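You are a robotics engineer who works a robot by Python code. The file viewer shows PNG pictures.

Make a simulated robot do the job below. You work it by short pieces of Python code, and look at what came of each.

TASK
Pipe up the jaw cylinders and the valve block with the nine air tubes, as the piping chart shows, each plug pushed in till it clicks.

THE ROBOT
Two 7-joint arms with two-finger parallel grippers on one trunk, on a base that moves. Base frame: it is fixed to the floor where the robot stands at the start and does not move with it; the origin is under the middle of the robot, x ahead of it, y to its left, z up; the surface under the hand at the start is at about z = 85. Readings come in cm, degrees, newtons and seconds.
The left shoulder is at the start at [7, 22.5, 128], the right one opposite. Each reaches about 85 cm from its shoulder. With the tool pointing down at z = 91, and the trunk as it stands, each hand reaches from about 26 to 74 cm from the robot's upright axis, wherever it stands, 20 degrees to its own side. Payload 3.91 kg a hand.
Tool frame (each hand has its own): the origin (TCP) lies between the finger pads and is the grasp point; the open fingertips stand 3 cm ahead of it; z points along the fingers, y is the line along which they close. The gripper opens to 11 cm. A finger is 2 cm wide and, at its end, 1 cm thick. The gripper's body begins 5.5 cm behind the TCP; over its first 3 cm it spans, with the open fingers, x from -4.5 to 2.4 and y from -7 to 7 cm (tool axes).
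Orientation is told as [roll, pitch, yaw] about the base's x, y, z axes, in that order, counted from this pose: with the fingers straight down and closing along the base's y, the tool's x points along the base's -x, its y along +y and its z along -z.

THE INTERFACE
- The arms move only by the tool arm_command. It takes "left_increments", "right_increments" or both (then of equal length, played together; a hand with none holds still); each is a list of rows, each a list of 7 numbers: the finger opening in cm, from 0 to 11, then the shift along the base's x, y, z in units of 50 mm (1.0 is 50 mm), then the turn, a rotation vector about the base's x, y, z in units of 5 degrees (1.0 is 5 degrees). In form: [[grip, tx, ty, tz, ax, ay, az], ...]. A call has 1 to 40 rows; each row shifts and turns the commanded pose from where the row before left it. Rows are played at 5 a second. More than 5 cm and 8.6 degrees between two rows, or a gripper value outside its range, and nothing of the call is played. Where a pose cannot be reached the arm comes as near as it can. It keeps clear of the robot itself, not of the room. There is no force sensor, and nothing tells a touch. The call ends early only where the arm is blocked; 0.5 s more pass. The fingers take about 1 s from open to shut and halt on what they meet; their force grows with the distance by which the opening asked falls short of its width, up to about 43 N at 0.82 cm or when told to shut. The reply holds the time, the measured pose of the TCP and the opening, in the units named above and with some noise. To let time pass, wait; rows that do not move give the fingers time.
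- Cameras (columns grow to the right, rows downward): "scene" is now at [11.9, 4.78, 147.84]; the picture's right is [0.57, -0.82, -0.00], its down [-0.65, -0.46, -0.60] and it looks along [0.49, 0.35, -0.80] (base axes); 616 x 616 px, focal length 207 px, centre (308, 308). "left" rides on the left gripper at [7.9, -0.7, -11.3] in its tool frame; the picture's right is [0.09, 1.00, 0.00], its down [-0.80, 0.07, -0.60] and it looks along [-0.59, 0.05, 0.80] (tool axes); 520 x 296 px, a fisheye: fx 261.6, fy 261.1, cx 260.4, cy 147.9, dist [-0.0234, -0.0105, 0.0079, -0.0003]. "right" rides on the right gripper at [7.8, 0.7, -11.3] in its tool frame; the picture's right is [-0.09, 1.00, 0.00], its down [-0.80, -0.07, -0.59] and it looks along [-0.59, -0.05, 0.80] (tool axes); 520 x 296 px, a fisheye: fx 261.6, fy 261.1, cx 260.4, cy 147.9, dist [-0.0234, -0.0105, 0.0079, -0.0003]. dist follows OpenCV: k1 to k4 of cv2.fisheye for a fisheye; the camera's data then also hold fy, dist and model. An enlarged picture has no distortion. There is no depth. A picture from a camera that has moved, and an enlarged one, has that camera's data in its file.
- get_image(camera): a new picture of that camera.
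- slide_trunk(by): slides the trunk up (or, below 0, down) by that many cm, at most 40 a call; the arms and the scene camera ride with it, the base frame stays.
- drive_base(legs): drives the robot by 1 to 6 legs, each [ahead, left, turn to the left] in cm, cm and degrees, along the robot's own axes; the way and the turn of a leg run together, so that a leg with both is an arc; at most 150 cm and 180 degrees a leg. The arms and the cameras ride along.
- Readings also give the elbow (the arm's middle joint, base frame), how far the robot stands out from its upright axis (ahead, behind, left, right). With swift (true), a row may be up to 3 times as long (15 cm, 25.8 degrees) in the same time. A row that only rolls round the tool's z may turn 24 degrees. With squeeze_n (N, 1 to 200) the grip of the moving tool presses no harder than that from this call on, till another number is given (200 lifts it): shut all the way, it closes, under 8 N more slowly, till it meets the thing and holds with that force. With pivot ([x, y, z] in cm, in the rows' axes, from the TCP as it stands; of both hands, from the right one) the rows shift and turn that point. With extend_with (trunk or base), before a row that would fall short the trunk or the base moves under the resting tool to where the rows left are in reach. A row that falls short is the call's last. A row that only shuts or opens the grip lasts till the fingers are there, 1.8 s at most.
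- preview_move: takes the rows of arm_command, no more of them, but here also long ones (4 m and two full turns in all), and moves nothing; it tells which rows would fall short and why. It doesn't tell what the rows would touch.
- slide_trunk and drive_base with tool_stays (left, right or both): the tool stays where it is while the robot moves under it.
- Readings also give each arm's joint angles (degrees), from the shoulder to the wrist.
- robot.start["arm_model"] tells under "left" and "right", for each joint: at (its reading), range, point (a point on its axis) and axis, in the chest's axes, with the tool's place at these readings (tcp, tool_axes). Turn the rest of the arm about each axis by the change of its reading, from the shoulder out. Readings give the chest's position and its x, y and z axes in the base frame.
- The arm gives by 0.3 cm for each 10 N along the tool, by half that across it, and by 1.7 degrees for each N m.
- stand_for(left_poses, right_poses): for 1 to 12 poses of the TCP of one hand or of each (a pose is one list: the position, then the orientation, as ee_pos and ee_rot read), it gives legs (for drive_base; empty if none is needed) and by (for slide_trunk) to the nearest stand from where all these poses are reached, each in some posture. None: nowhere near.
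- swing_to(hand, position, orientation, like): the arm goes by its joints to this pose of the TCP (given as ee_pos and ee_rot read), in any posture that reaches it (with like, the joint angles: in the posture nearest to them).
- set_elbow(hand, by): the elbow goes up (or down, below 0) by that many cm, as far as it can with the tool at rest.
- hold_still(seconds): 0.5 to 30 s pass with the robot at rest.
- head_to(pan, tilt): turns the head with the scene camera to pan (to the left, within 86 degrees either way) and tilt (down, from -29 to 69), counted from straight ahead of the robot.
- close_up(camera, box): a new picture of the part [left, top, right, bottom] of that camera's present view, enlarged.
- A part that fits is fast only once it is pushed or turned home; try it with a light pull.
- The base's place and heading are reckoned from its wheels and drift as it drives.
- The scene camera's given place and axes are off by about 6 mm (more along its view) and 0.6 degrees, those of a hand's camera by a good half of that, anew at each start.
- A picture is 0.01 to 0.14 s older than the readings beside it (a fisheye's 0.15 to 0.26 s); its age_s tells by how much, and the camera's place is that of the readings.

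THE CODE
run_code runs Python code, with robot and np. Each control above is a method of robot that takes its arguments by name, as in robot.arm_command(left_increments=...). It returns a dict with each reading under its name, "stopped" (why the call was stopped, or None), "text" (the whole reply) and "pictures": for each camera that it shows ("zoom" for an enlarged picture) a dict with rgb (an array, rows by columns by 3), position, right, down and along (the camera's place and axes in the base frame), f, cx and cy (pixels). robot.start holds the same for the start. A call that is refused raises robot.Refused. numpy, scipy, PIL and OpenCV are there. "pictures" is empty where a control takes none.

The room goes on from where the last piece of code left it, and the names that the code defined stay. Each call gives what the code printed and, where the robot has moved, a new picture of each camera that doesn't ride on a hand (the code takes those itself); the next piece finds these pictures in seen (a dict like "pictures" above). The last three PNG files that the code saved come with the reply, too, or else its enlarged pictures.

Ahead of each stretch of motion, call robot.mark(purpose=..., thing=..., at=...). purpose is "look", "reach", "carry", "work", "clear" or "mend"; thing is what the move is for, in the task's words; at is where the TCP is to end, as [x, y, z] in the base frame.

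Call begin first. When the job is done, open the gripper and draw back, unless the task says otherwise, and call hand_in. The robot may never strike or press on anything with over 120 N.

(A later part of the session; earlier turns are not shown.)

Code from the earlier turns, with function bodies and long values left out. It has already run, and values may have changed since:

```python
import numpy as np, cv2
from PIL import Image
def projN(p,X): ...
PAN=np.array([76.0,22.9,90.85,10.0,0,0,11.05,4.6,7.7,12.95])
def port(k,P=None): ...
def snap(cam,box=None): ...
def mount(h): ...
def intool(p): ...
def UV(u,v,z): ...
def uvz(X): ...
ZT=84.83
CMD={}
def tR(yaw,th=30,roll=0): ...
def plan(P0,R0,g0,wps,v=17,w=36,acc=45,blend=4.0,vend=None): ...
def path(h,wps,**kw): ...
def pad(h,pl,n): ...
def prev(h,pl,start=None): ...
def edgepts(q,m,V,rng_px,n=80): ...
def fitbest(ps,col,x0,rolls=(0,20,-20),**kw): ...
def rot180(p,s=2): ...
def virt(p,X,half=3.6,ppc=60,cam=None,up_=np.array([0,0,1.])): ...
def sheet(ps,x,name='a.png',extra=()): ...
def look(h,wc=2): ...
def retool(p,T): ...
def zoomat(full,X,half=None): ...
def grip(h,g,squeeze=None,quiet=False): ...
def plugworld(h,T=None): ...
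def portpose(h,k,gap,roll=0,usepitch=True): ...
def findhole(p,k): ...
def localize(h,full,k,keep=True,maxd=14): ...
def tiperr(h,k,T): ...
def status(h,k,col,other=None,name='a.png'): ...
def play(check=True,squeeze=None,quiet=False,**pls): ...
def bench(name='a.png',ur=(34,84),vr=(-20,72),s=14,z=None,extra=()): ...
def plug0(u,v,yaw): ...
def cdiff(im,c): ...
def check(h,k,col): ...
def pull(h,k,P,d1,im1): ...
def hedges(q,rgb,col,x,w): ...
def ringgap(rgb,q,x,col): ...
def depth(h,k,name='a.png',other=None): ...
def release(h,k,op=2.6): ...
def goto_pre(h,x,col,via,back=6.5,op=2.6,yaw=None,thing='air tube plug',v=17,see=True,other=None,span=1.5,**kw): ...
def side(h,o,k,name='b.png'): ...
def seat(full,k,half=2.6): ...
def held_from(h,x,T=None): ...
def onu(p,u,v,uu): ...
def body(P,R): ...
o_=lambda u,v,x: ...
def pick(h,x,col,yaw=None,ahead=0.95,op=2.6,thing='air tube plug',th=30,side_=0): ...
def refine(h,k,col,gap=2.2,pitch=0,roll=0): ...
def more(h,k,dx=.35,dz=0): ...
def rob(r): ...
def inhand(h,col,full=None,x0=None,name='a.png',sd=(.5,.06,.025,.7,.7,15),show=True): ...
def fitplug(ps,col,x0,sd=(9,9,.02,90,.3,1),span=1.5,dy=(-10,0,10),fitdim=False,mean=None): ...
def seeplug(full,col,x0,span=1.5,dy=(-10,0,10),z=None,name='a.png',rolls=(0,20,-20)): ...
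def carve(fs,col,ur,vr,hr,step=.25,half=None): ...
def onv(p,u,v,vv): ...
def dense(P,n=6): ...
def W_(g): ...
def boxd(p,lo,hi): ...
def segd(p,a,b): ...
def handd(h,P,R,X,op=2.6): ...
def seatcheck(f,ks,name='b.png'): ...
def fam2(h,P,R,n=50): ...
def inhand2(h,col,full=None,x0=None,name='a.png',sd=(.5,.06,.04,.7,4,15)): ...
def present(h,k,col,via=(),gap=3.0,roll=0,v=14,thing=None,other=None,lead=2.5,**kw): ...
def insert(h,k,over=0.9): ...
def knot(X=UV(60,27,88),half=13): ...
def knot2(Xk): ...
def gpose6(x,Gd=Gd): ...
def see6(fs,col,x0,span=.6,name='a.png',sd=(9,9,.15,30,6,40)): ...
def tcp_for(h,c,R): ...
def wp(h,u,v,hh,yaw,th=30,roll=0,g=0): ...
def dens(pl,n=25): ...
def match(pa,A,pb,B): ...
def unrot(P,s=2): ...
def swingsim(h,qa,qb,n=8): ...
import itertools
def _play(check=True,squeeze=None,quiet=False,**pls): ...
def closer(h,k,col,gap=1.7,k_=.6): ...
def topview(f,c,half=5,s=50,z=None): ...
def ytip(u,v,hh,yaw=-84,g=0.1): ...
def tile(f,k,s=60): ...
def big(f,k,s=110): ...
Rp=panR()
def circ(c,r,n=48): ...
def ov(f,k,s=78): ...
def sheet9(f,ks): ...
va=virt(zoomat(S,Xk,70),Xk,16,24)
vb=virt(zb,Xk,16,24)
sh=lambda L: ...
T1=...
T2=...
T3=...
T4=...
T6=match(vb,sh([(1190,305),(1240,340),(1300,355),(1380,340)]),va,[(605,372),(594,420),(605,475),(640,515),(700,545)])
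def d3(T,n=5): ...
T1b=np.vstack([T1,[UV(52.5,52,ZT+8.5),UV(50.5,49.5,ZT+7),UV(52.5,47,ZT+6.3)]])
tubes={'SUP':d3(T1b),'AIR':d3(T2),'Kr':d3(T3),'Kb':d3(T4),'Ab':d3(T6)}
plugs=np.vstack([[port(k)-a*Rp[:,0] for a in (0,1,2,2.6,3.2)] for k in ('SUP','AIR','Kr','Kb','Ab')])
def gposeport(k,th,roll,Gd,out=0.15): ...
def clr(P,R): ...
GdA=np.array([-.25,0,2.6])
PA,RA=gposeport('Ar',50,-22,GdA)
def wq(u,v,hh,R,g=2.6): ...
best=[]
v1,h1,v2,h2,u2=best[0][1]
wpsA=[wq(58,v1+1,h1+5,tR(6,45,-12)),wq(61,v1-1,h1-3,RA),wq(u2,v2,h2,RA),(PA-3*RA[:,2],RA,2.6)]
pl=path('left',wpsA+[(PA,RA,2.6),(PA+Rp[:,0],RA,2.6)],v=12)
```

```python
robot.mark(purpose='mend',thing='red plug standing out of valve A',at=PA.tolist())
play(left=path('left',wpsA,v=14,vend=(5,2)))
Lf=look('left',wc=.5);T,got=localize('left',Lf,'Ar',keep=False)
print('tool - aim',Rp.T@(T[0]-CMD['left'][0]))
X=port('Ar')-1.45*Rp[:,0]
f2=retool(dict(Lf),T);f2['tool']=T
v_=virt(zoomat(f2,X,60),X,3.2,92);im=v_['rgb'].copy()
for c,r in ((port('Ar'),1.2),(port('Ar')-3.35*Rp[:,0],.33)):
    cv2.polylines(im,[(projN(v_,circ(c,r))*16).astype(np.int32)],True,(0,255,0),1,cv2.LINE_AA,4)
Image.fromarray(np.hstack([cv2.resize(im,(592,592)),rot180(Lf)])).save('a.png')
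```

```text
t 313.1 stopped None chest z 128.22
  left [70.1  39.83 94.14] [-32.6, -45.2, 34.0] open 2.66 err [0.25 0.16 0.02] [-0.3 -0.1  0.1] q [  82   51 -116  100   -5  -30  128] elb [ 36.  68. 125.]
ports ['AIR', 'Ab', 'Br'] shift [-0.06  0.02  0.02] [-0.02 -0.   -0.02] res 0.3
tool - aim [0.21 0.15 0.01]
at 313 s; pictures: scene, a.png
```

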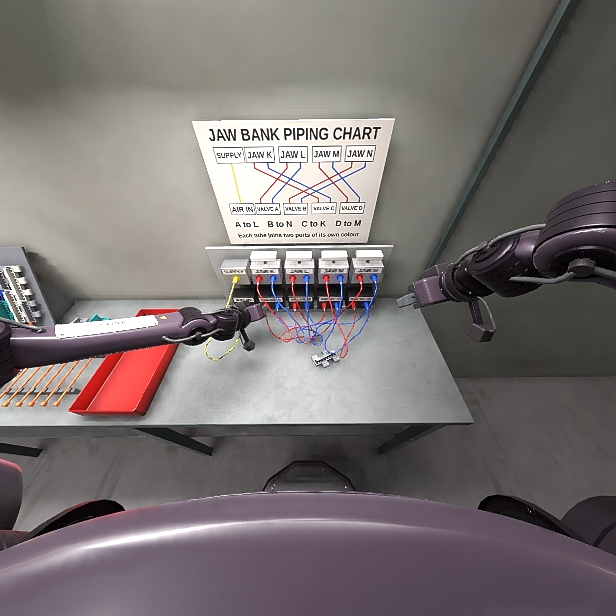

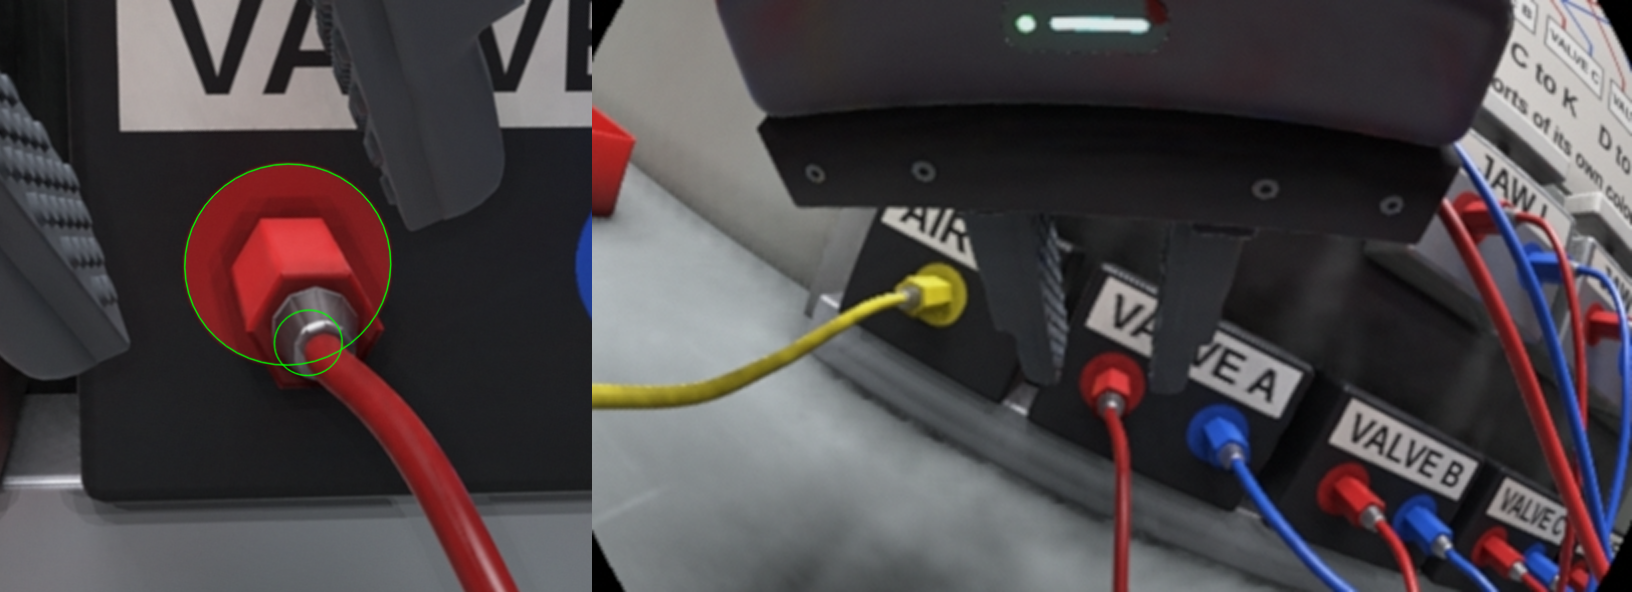

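```python
PA2=PA-Rp@np.array([.26,.17,0])
play(left=path('left',[(PA2,RA,2.6)],v=5))
grip('left',0)
def side(k,name=None):
    Rf=look('right',wc=0);X=port(k)-.6*Rp[:,0];v_=virt(zoomat(Rf,X,30),X,1.9,110);im=cv2.convertScaleAbs(v_['rgb'],alpha=1.4)
    Lf=look('left',wc=0);v2=virt(zoomat(Lf,X,46),X,1.9,110);t=Lf['tool'][0]
    print('give',Rp.T@(CMD['left'][0]-t),'tool',Rp.T@(t-port(k)))
    return np.vstack([im,cv2.convertScaleAbs(v2['rgb'],alpha=1.4)])
imA0=side('Ar');Image.fromarray(imA0).save('a.png')
```

```text
t 314.5 stopped None chest z 128.22
  left [72.   38.98 92.28] [-32.6, -45.2, 34.0] open 2.66 err [ 0.12  0.22 -0.05] [-0.3 -0.1  0.1] q [  80   47 -115   94   -4  -28  128] elb [ 37.  67. 123.]
t 315.2 stopped None chest z 128.22
  left [72.01 38.9  92.27] [-32.7, -45.0, 33.9] open 1.1 err [ 0.13  0.14 -0.06] [-0.5 -0.  -0.1] q [  80   47 -115   94   -4  -28  128] elb [ 37.  67. 123.]
give [-0.09 -0.12  0.11] tool [-3.77  0.51  1.27]
at 315 s; pictures: scene, a.png
```

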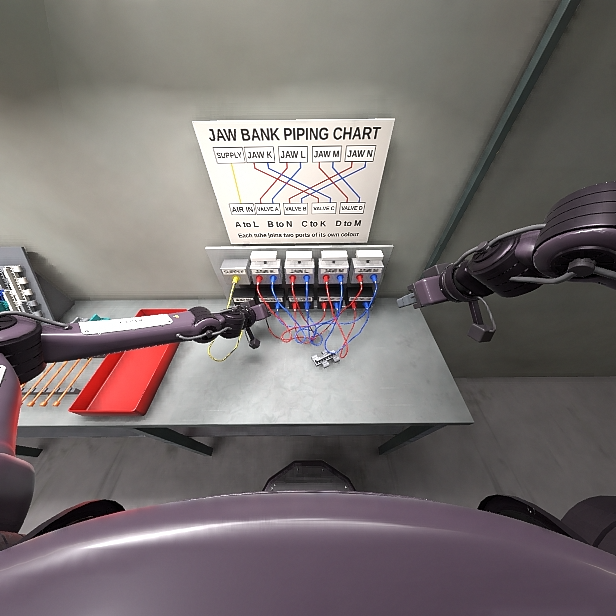

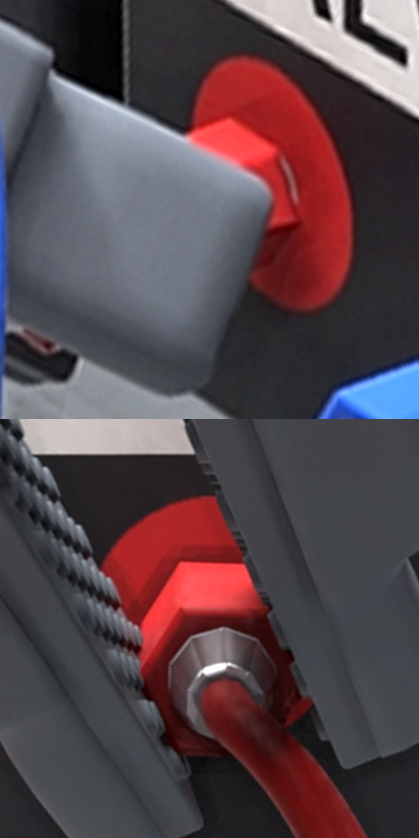

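```python
robot.mark(purpose='work',thing='push the red plug home in valve A',at=(PA2+1.1*Rp[:,0]).tolist())
pl=path('left',[(PA2+1.1*Rp[:,0],RA,0)],v=2.5);play(quiet=True,left=pl+[pl[-1]]*2)
imA1=side('Ar');Image.fromarray(np.hstack([imA0,imA1])).save('a.png')
```

```text
give [ 0.92 -0.2   0.13] tool [-3.68  0.58  1.25]
at 316 s; pictures: scene, a.png
```

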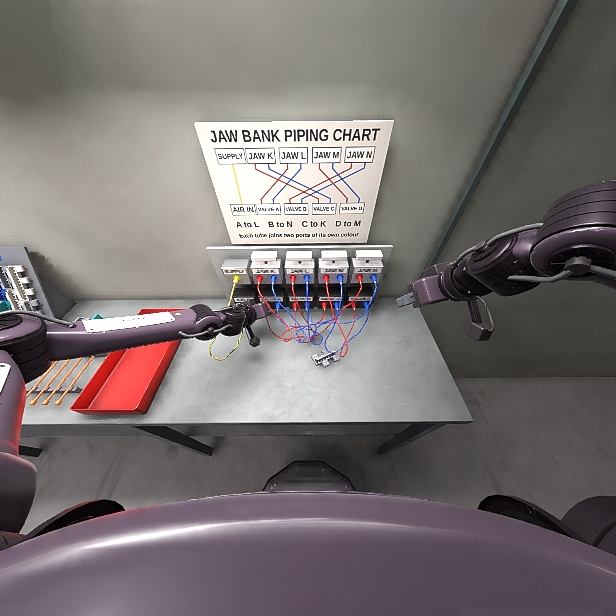

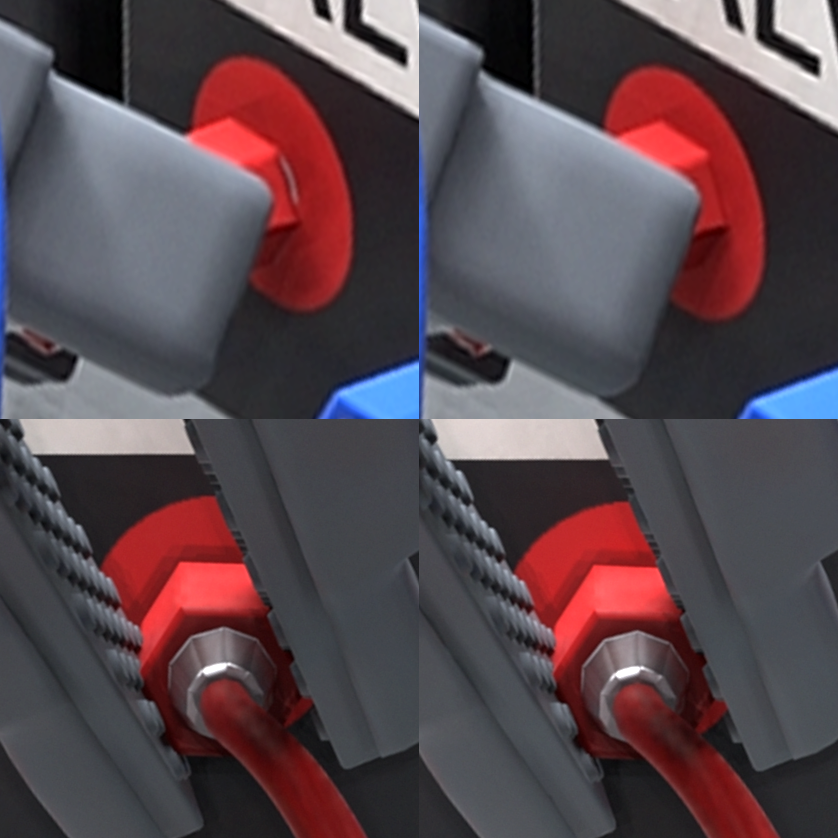

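```python
robot.mark(purpose='work',thing='light pull on the red plug in valve A',at=(PA2-.2*Rp[:,0]).tolist())
play(quiet=True,left=path('left',[(PA2-.2*Rp[:,0],RA,0)],v=3))
imA2=side('Ar');Image.fromarray(np.hstack([imA0,imA1,imA2])).save('a.png')
```

```text
give [-0.36 -0.17  0.11] tool [-3.7   0.55  1.27]
at 317 s; pictures: scene, a.png
```

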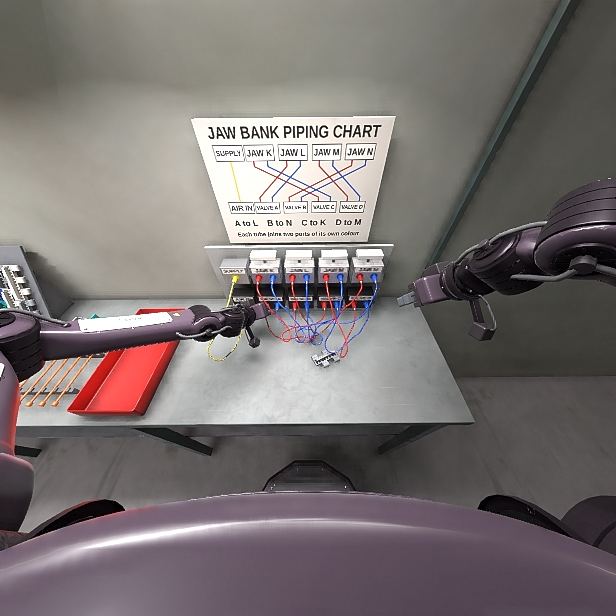

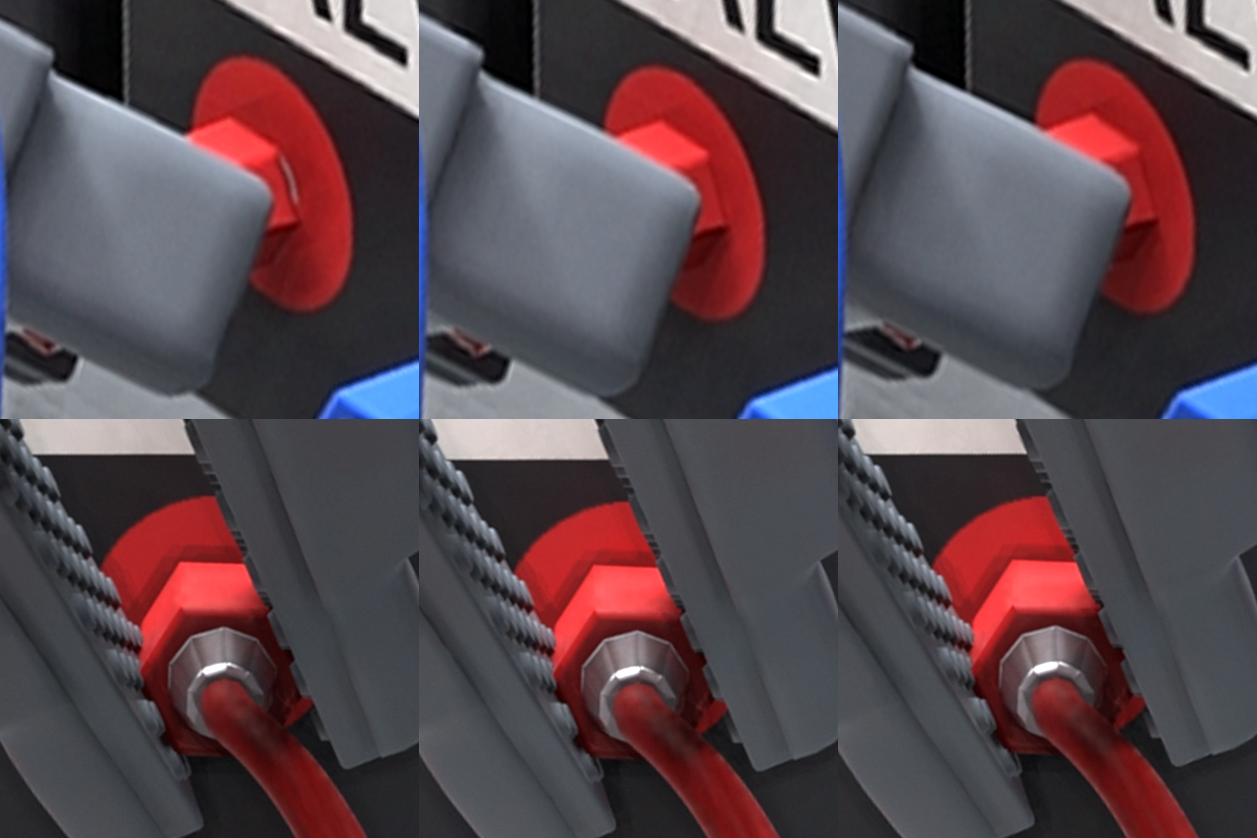

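```python
GdL=np.array([-.25,0,2.8]);PL,RL=gposeport('Lr',30,0,GdL)
def wq2(u,v,hh,R,g=2.6):return (UV(u,v,ZT+hh)-R@GdL,R,g)
wps=[(PA-3*RA[:,2],RA,2.6),wq(66,39.5,8.5,RA),wq(61,40.5,13,RA),wq2(59.5,38,22,tR(6,40,-10)),wq2(67,29,25,tR(9,31,0)),(PL-3*RL[:,2],RL,2.6)]
pl=plan(*CMD['left'],2.6,wps,v=14,vend=(5,1.5));t,n=prev('left',pl+plan(*pl[-1],[(PL,RL,2.6),(PL+Rp[:,0],RL,2.6)]));print(t,n)
print(min(min(clr(P,R).values()) for P,R,g in pl[4:]))
if t.startswith('every'):
    robot.mark(purpose='clear',thing='red plug in valve A',at=wps[2][0].tolist());grip('left',2.6,quiet=True)
    robot.mark(purpose='mend',thing='red plug standing out of jaw L',at=PL.tolist())
    play(left=pl)
    Lf=look('left',wc=.5);T,got=localize('left',Lf,'Lr',keep=False);off=Rp.T@(T[0]-CMD['left'][0]);print('tool - aim',off)
    X=port('Lr')-1.45*Rp[:,0];f2=retool(dict(Lf),T);f2['tool']=T
    v_=virt(zoomat(f2,X,60),X,3.2,92);im=v_['rgb'].copy()
    for c,r in ((port('Lr'),1.2),(port('Lr')-3.35*Rp[:,0],.33)):
        cv2.polylines(im,[(projN(v_,circ(c,r))*16).astype(np.int32)],True,(0,255,0),1,cv2.LINE_AA,4)
    Image.fromarray(np.hstack([cv2.resize(im,(592,592)),rot180(Lf)])).save('a.png')
```

```text
every row is in reach 21
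3.3
t 322.8 stopped None chest z 127.94
  left [ 71.06  27.51 108.73] [-0.2, -30.1, 9.7] open 2.64 err [-0.    0.12 -0.12] [-0.2 -0.1  0.1] q [ 106   17 -105   83  -69  -11  156] elb [ 44.  53. 135.]
ports ['Kr', 'Kb', 'Lb', 'Mr'] shift [ 0.01 -0.1   0.06] [ 0.01 -0.02 -0.03] res 0.2
tool - aim [ 0.07 -0.02 -0.  ]
at 323 s; pictures: scene, a.png
```

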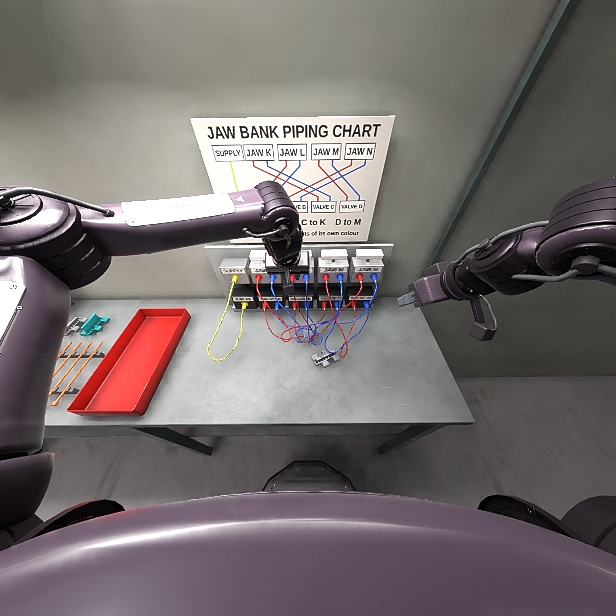

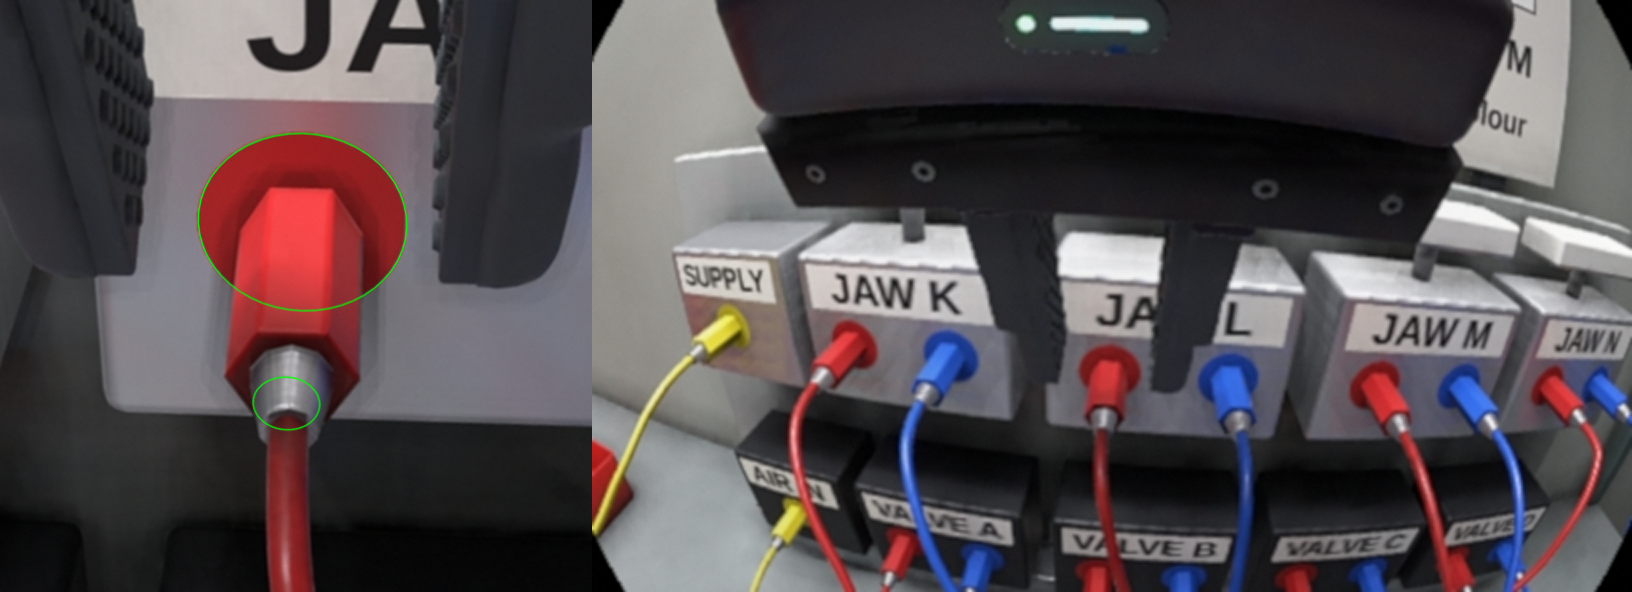

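```python
PL2=PL-Rp@np.array([.12,0,.05])
play(left=path('left',[(PL2,RL,2.6)],v=5))
grip('left',0)
imL0=side('Lr')
t=look('left',wc=0)['tool'][0];e=Rp.T@(t-PL)
if np.abs(e).max()<.4:
    robot.mark(purpose='work',thing='push the red plug home in jaw L',at=(PL2+1.1*Rp[:,0]).tolist())
    pl=path('left',[(PL2+1.1*Rp[:,0]+[0,0,.05],RL,0)],v=2.5);play(quiet=True,left=pl+[pl[-1]]*2)
    imL1=side('Lr');Image.fromarray(np.hstack([imL0,imL1])).save('a.png')
else:print(e);Image.fromarray(imL0).save('a.png')
```

```text
t 324.0 stopped None chest z 127.94
  left [ 72.59  27.58 106.17] [-0.1, -30.0, 9.6] open 2.64 err [ 0.15  0.21 -0.03] [-0.1 -0.   0. ] q [ 103   16 -106   79  -66  -12  153] elb [ 44.  52. 134.]
t 324.7 stopped None chest z 127.88
  left [ 72.63  27.38 106.25] [-0.2, -29.8, 9.4] open 1.22 err [0.19 0.01 0.05] [-0.2  0.2 -0.2] q [ 103   16 -106   79  -66  -12  153] elb [ 44.  52. 134.]
give [-0.17 -0.03 -0.01] tool [-3.02  0.02  2.27]
give [ 0.74 -0.09 -0.04] tool [-2.82  0.09  2.35]
at 326 s; pictures: scene, a.png
```

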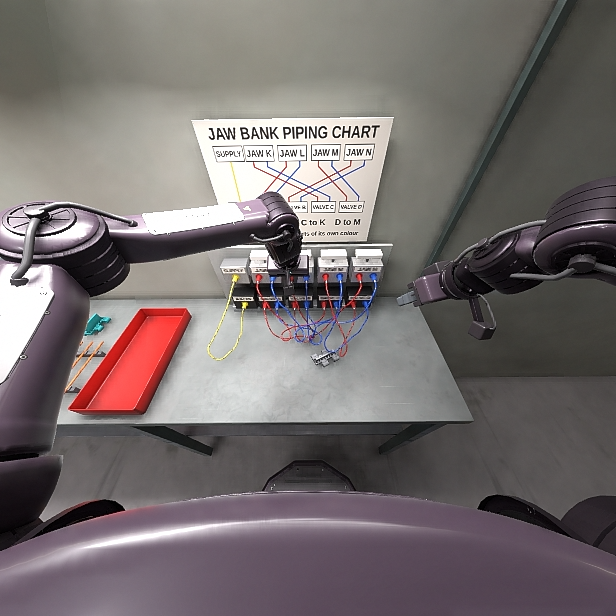

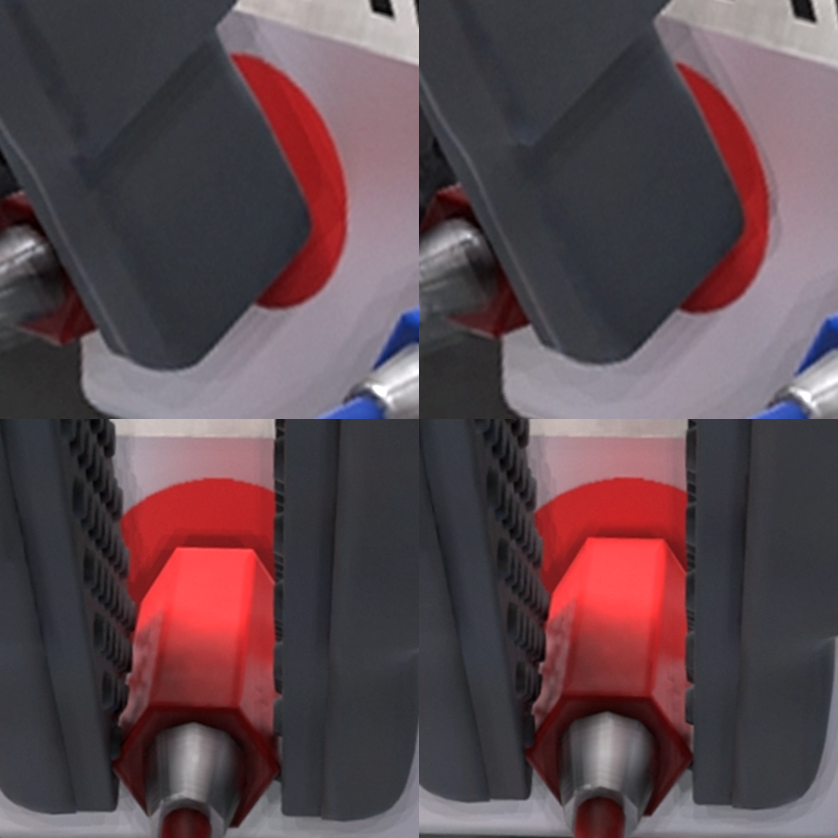

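```python
Pp=PL2-.17*Rp[:,0]+[0,0,.05]
robot.mark(purpose='work',thing='light pull on the red plug in jaw L',at=Pp.tolist())
play(quiet=True,left=path('left',[(Pp,RL,0)],v=3))
imL2=side('Lr');Image.fromarray(np.hstack([imL0,imL1,imL2])).save('a.png')
```

```text
give [-0.49 -0.01  0.15] tool [-2.86  0.    2.16]
at 327 s; pictures: scene, a.png
```

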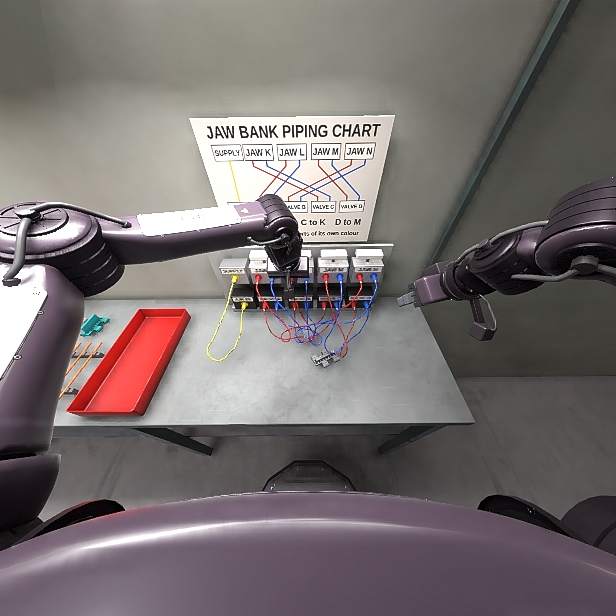

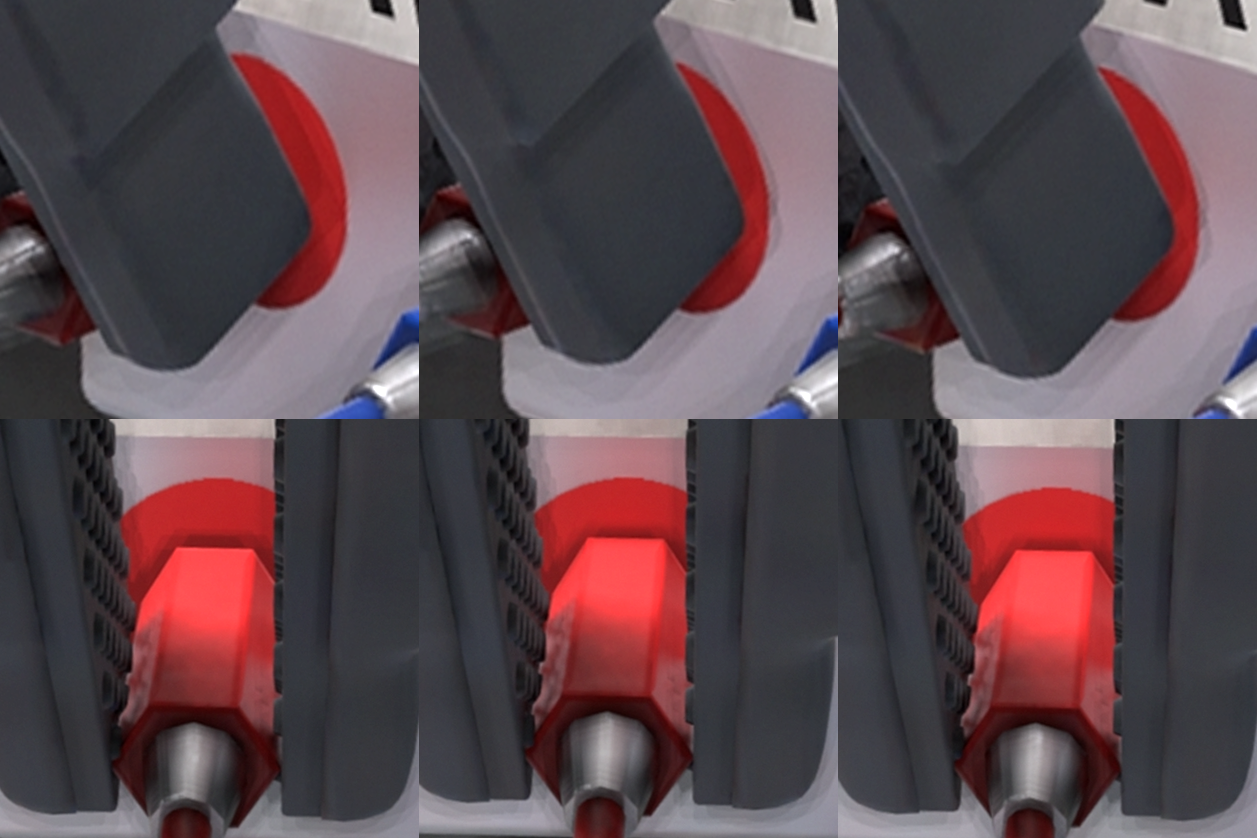

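```python
P0,R0_=CMD['left'];wl=[(P0-5*R0_[:,2],R0_,2.6),(UV(63,35,ZT+29),tR(6,31),2.6),(UV(56,51,ZT+30),tR(0,32),4)]
pll=plan(P0,R0_,2.6,wl,v=15);print(prev('left',pll))
robot.mark(purpose='clear',thing='red plug in jaw L',at=wl[-1][0].tolist());grip('left',2.6,quiet=True)
play(left=pll)
S=snap('scene');Lf=look('left',wc=0);Rf=look('right',wc=0)
Image.fromarray(sheet9(S,['Lr','Lb','Mr','Mb','Nr','Nb','Kr','Kb','SUP','AIR','Ar','Ab','Br','Cr','Cb','Dr'])).save('a.png')
Image.fromarray(np.vstack([sheet9(Lf,['Kb','Lr','Lb','Mr','AIR','Ar','Ab','Bb']),sheet9(Rf,['Kb','Lr','Lb','Mr','Ar','Br','Bb','Db'])])).save('b.png')
```

```text
('every row is in reach', 13)
t 331.4 stopped None chest z 127.88
  left [ 56.23  50.96 114.62] [-0.7, -32.1, 0.5] open 4.02 err [ 0.23 -0.04 -0.21] [-0.6 -0.1  0.1] q [117  77 -98 127 -76  -5 131] elb [ 24.  75. 132.]
at 331 s; pictures: scene, a.png, b.png
```

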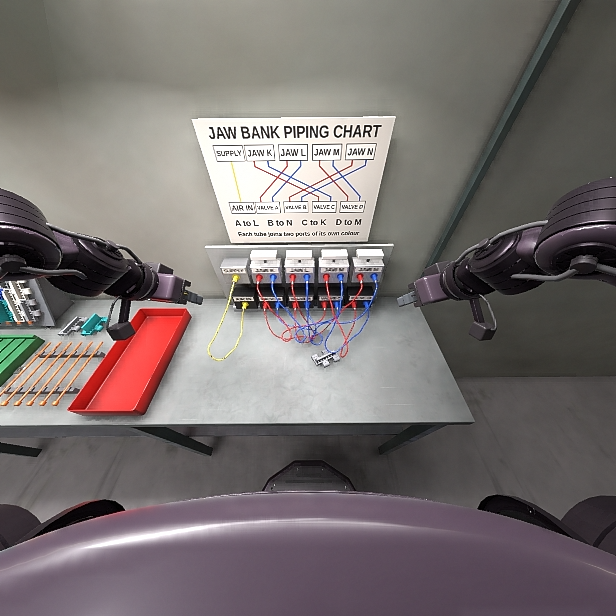

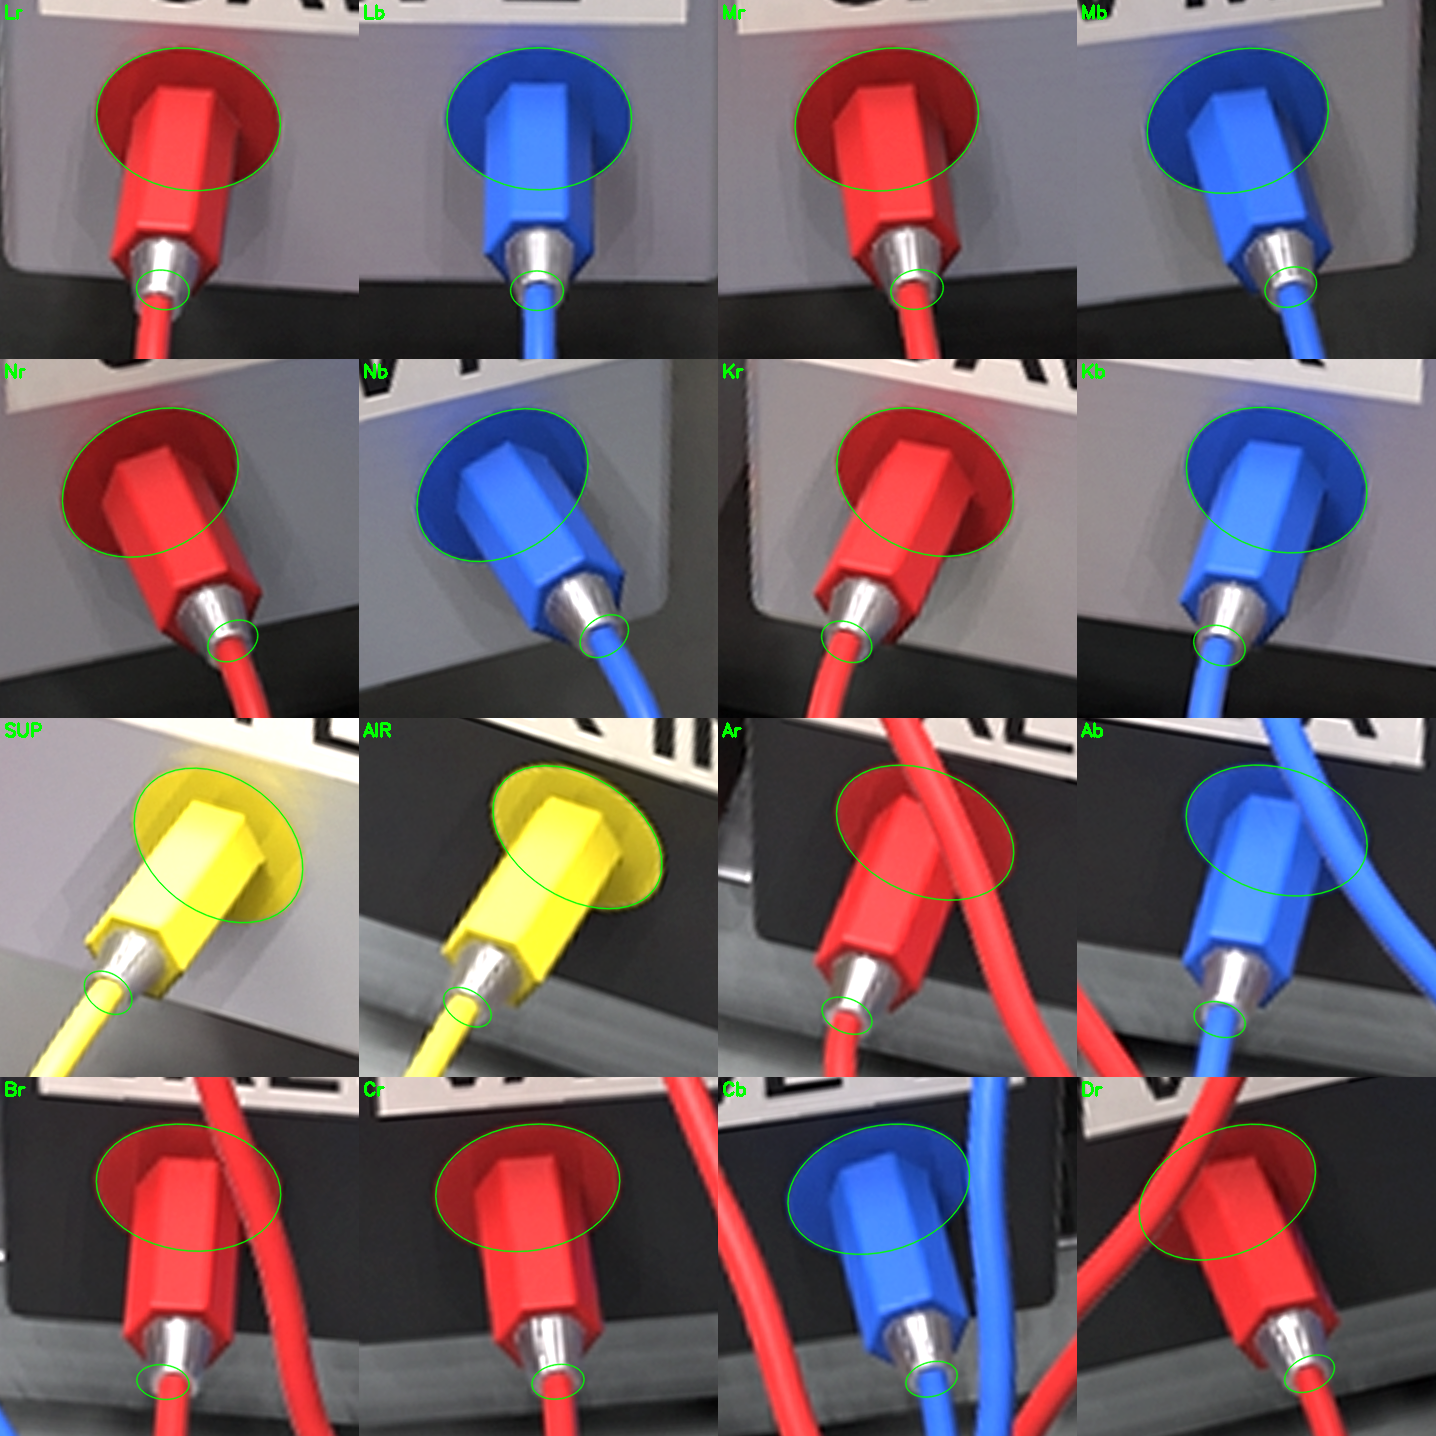

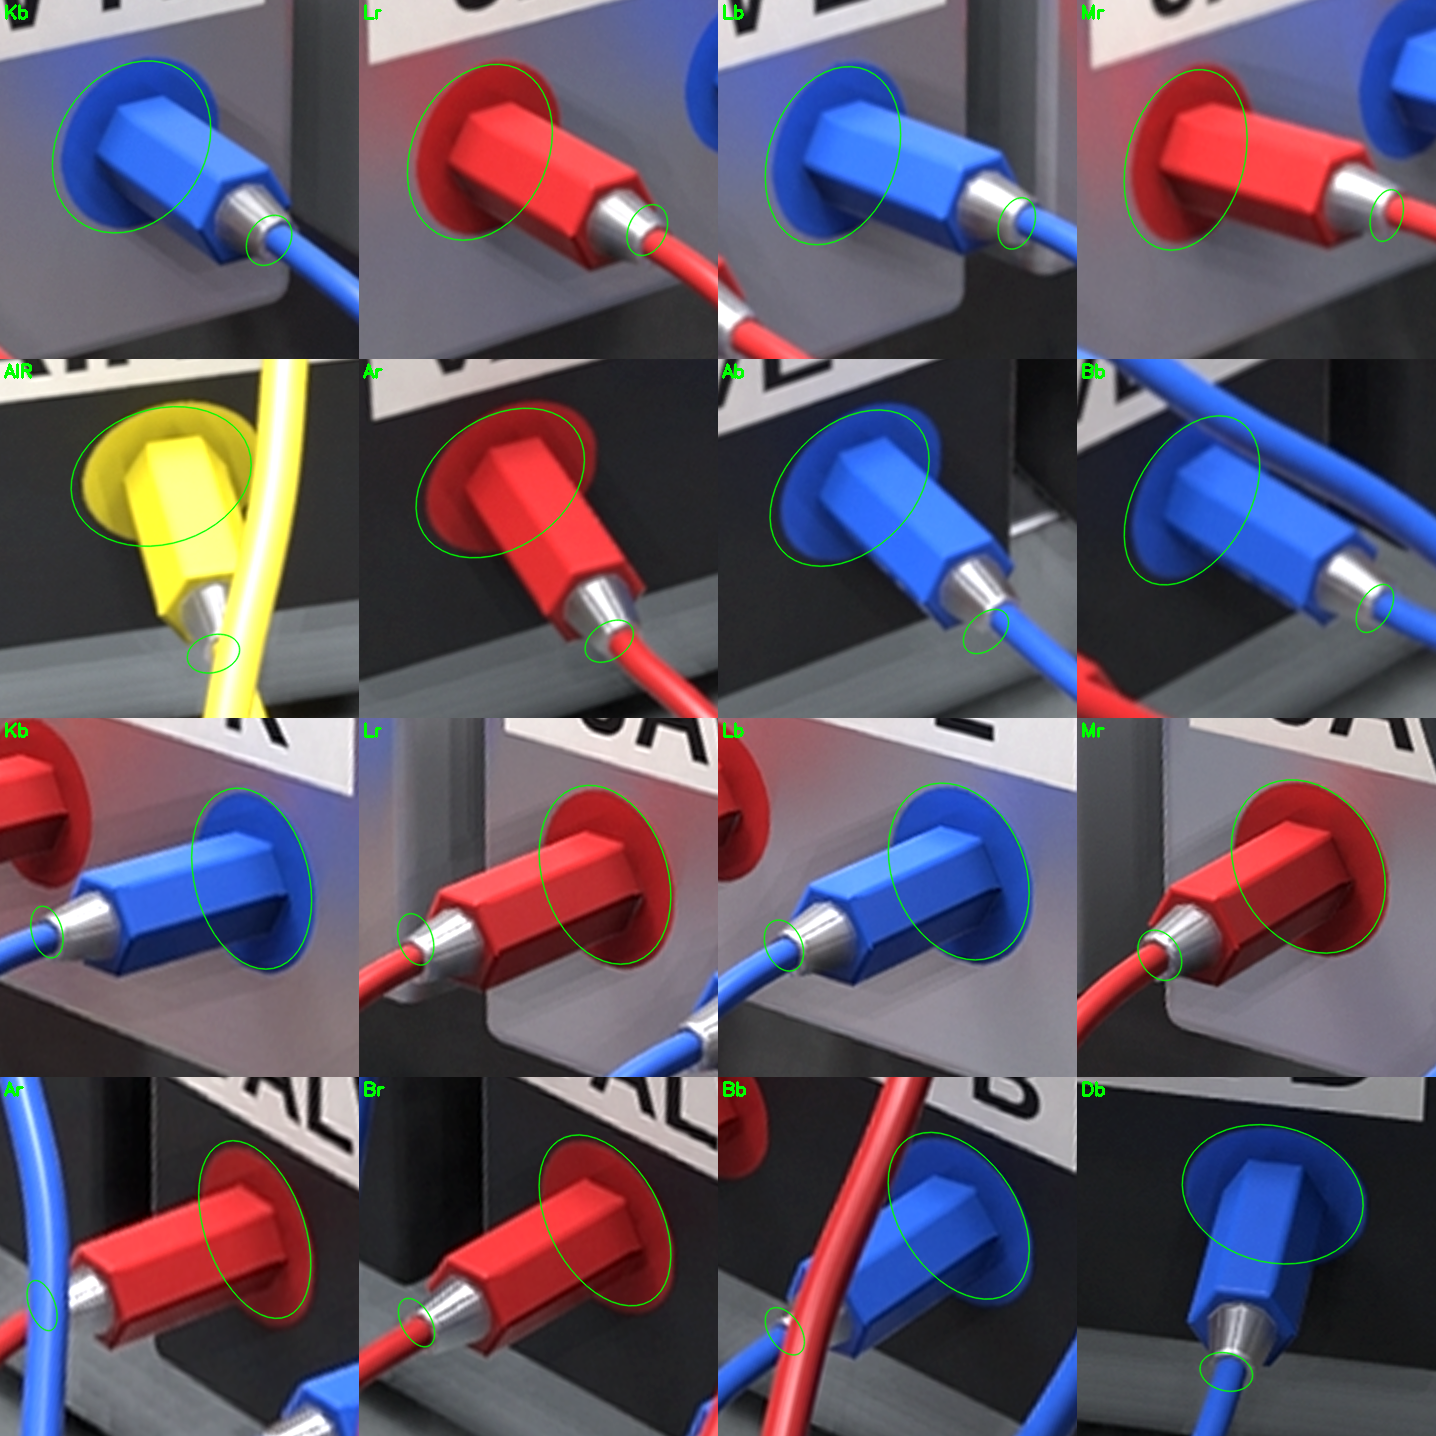

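```python
old=np.array(Image.open('a.png'))
rows=[]
for f in (Lf,Rf,S):
    ims=[]
    for k in ['Kb','Lr','Lb']:
        v_=big(f,k);im=cv2.convertScaleAbs(v_['rgb'],alpha=1.2);cv2.putText(im,k+' '+f['cam'],(4,18),0,.6,(0,255,0),2);ims.append(im)
    rows.append(np.hstack(ims))
Image.fromarray(np.vstack(rows)).save('a.png')
```

```text
at 331 s; pictures: a.png
```

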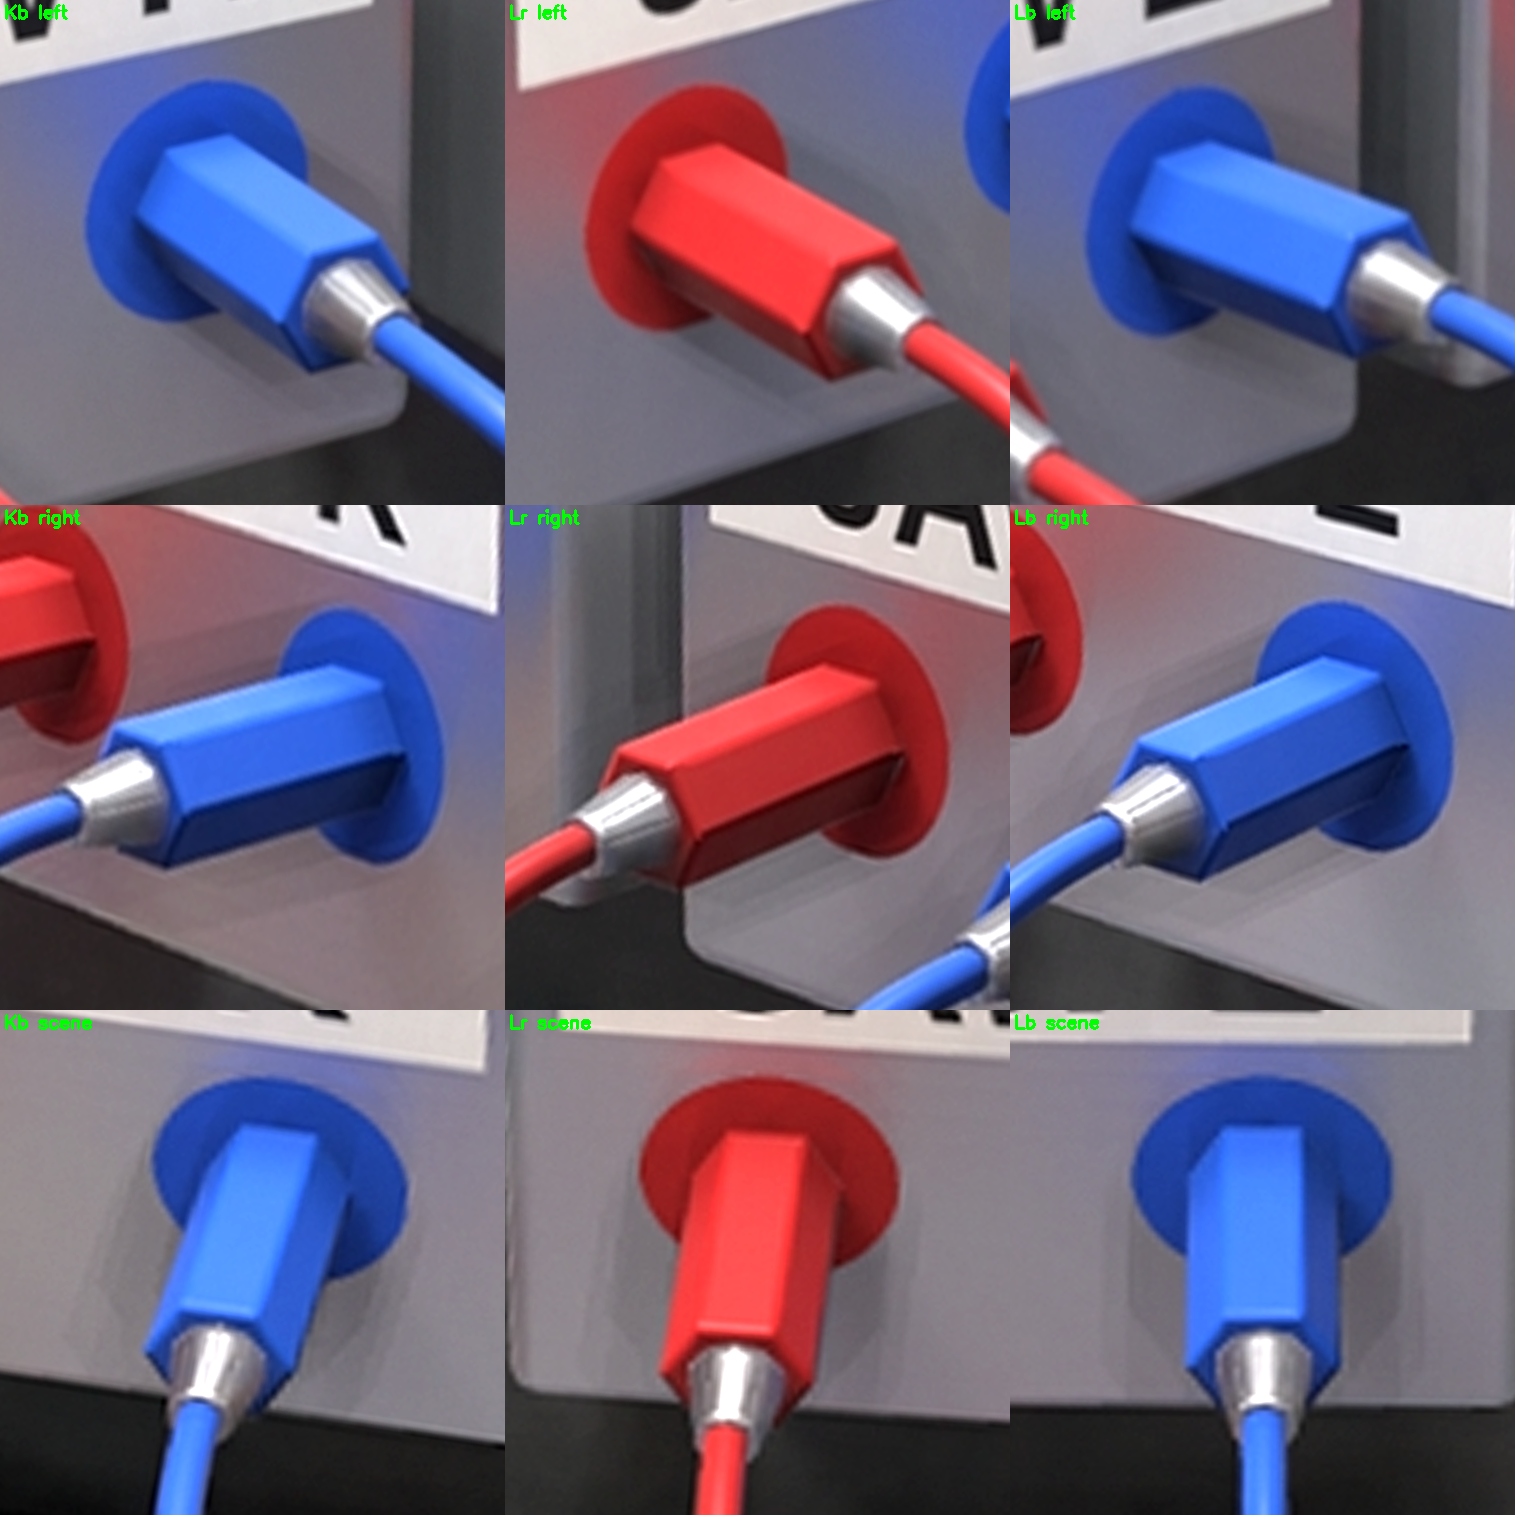

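Request:
hand_in()

```text
Handed in.
```

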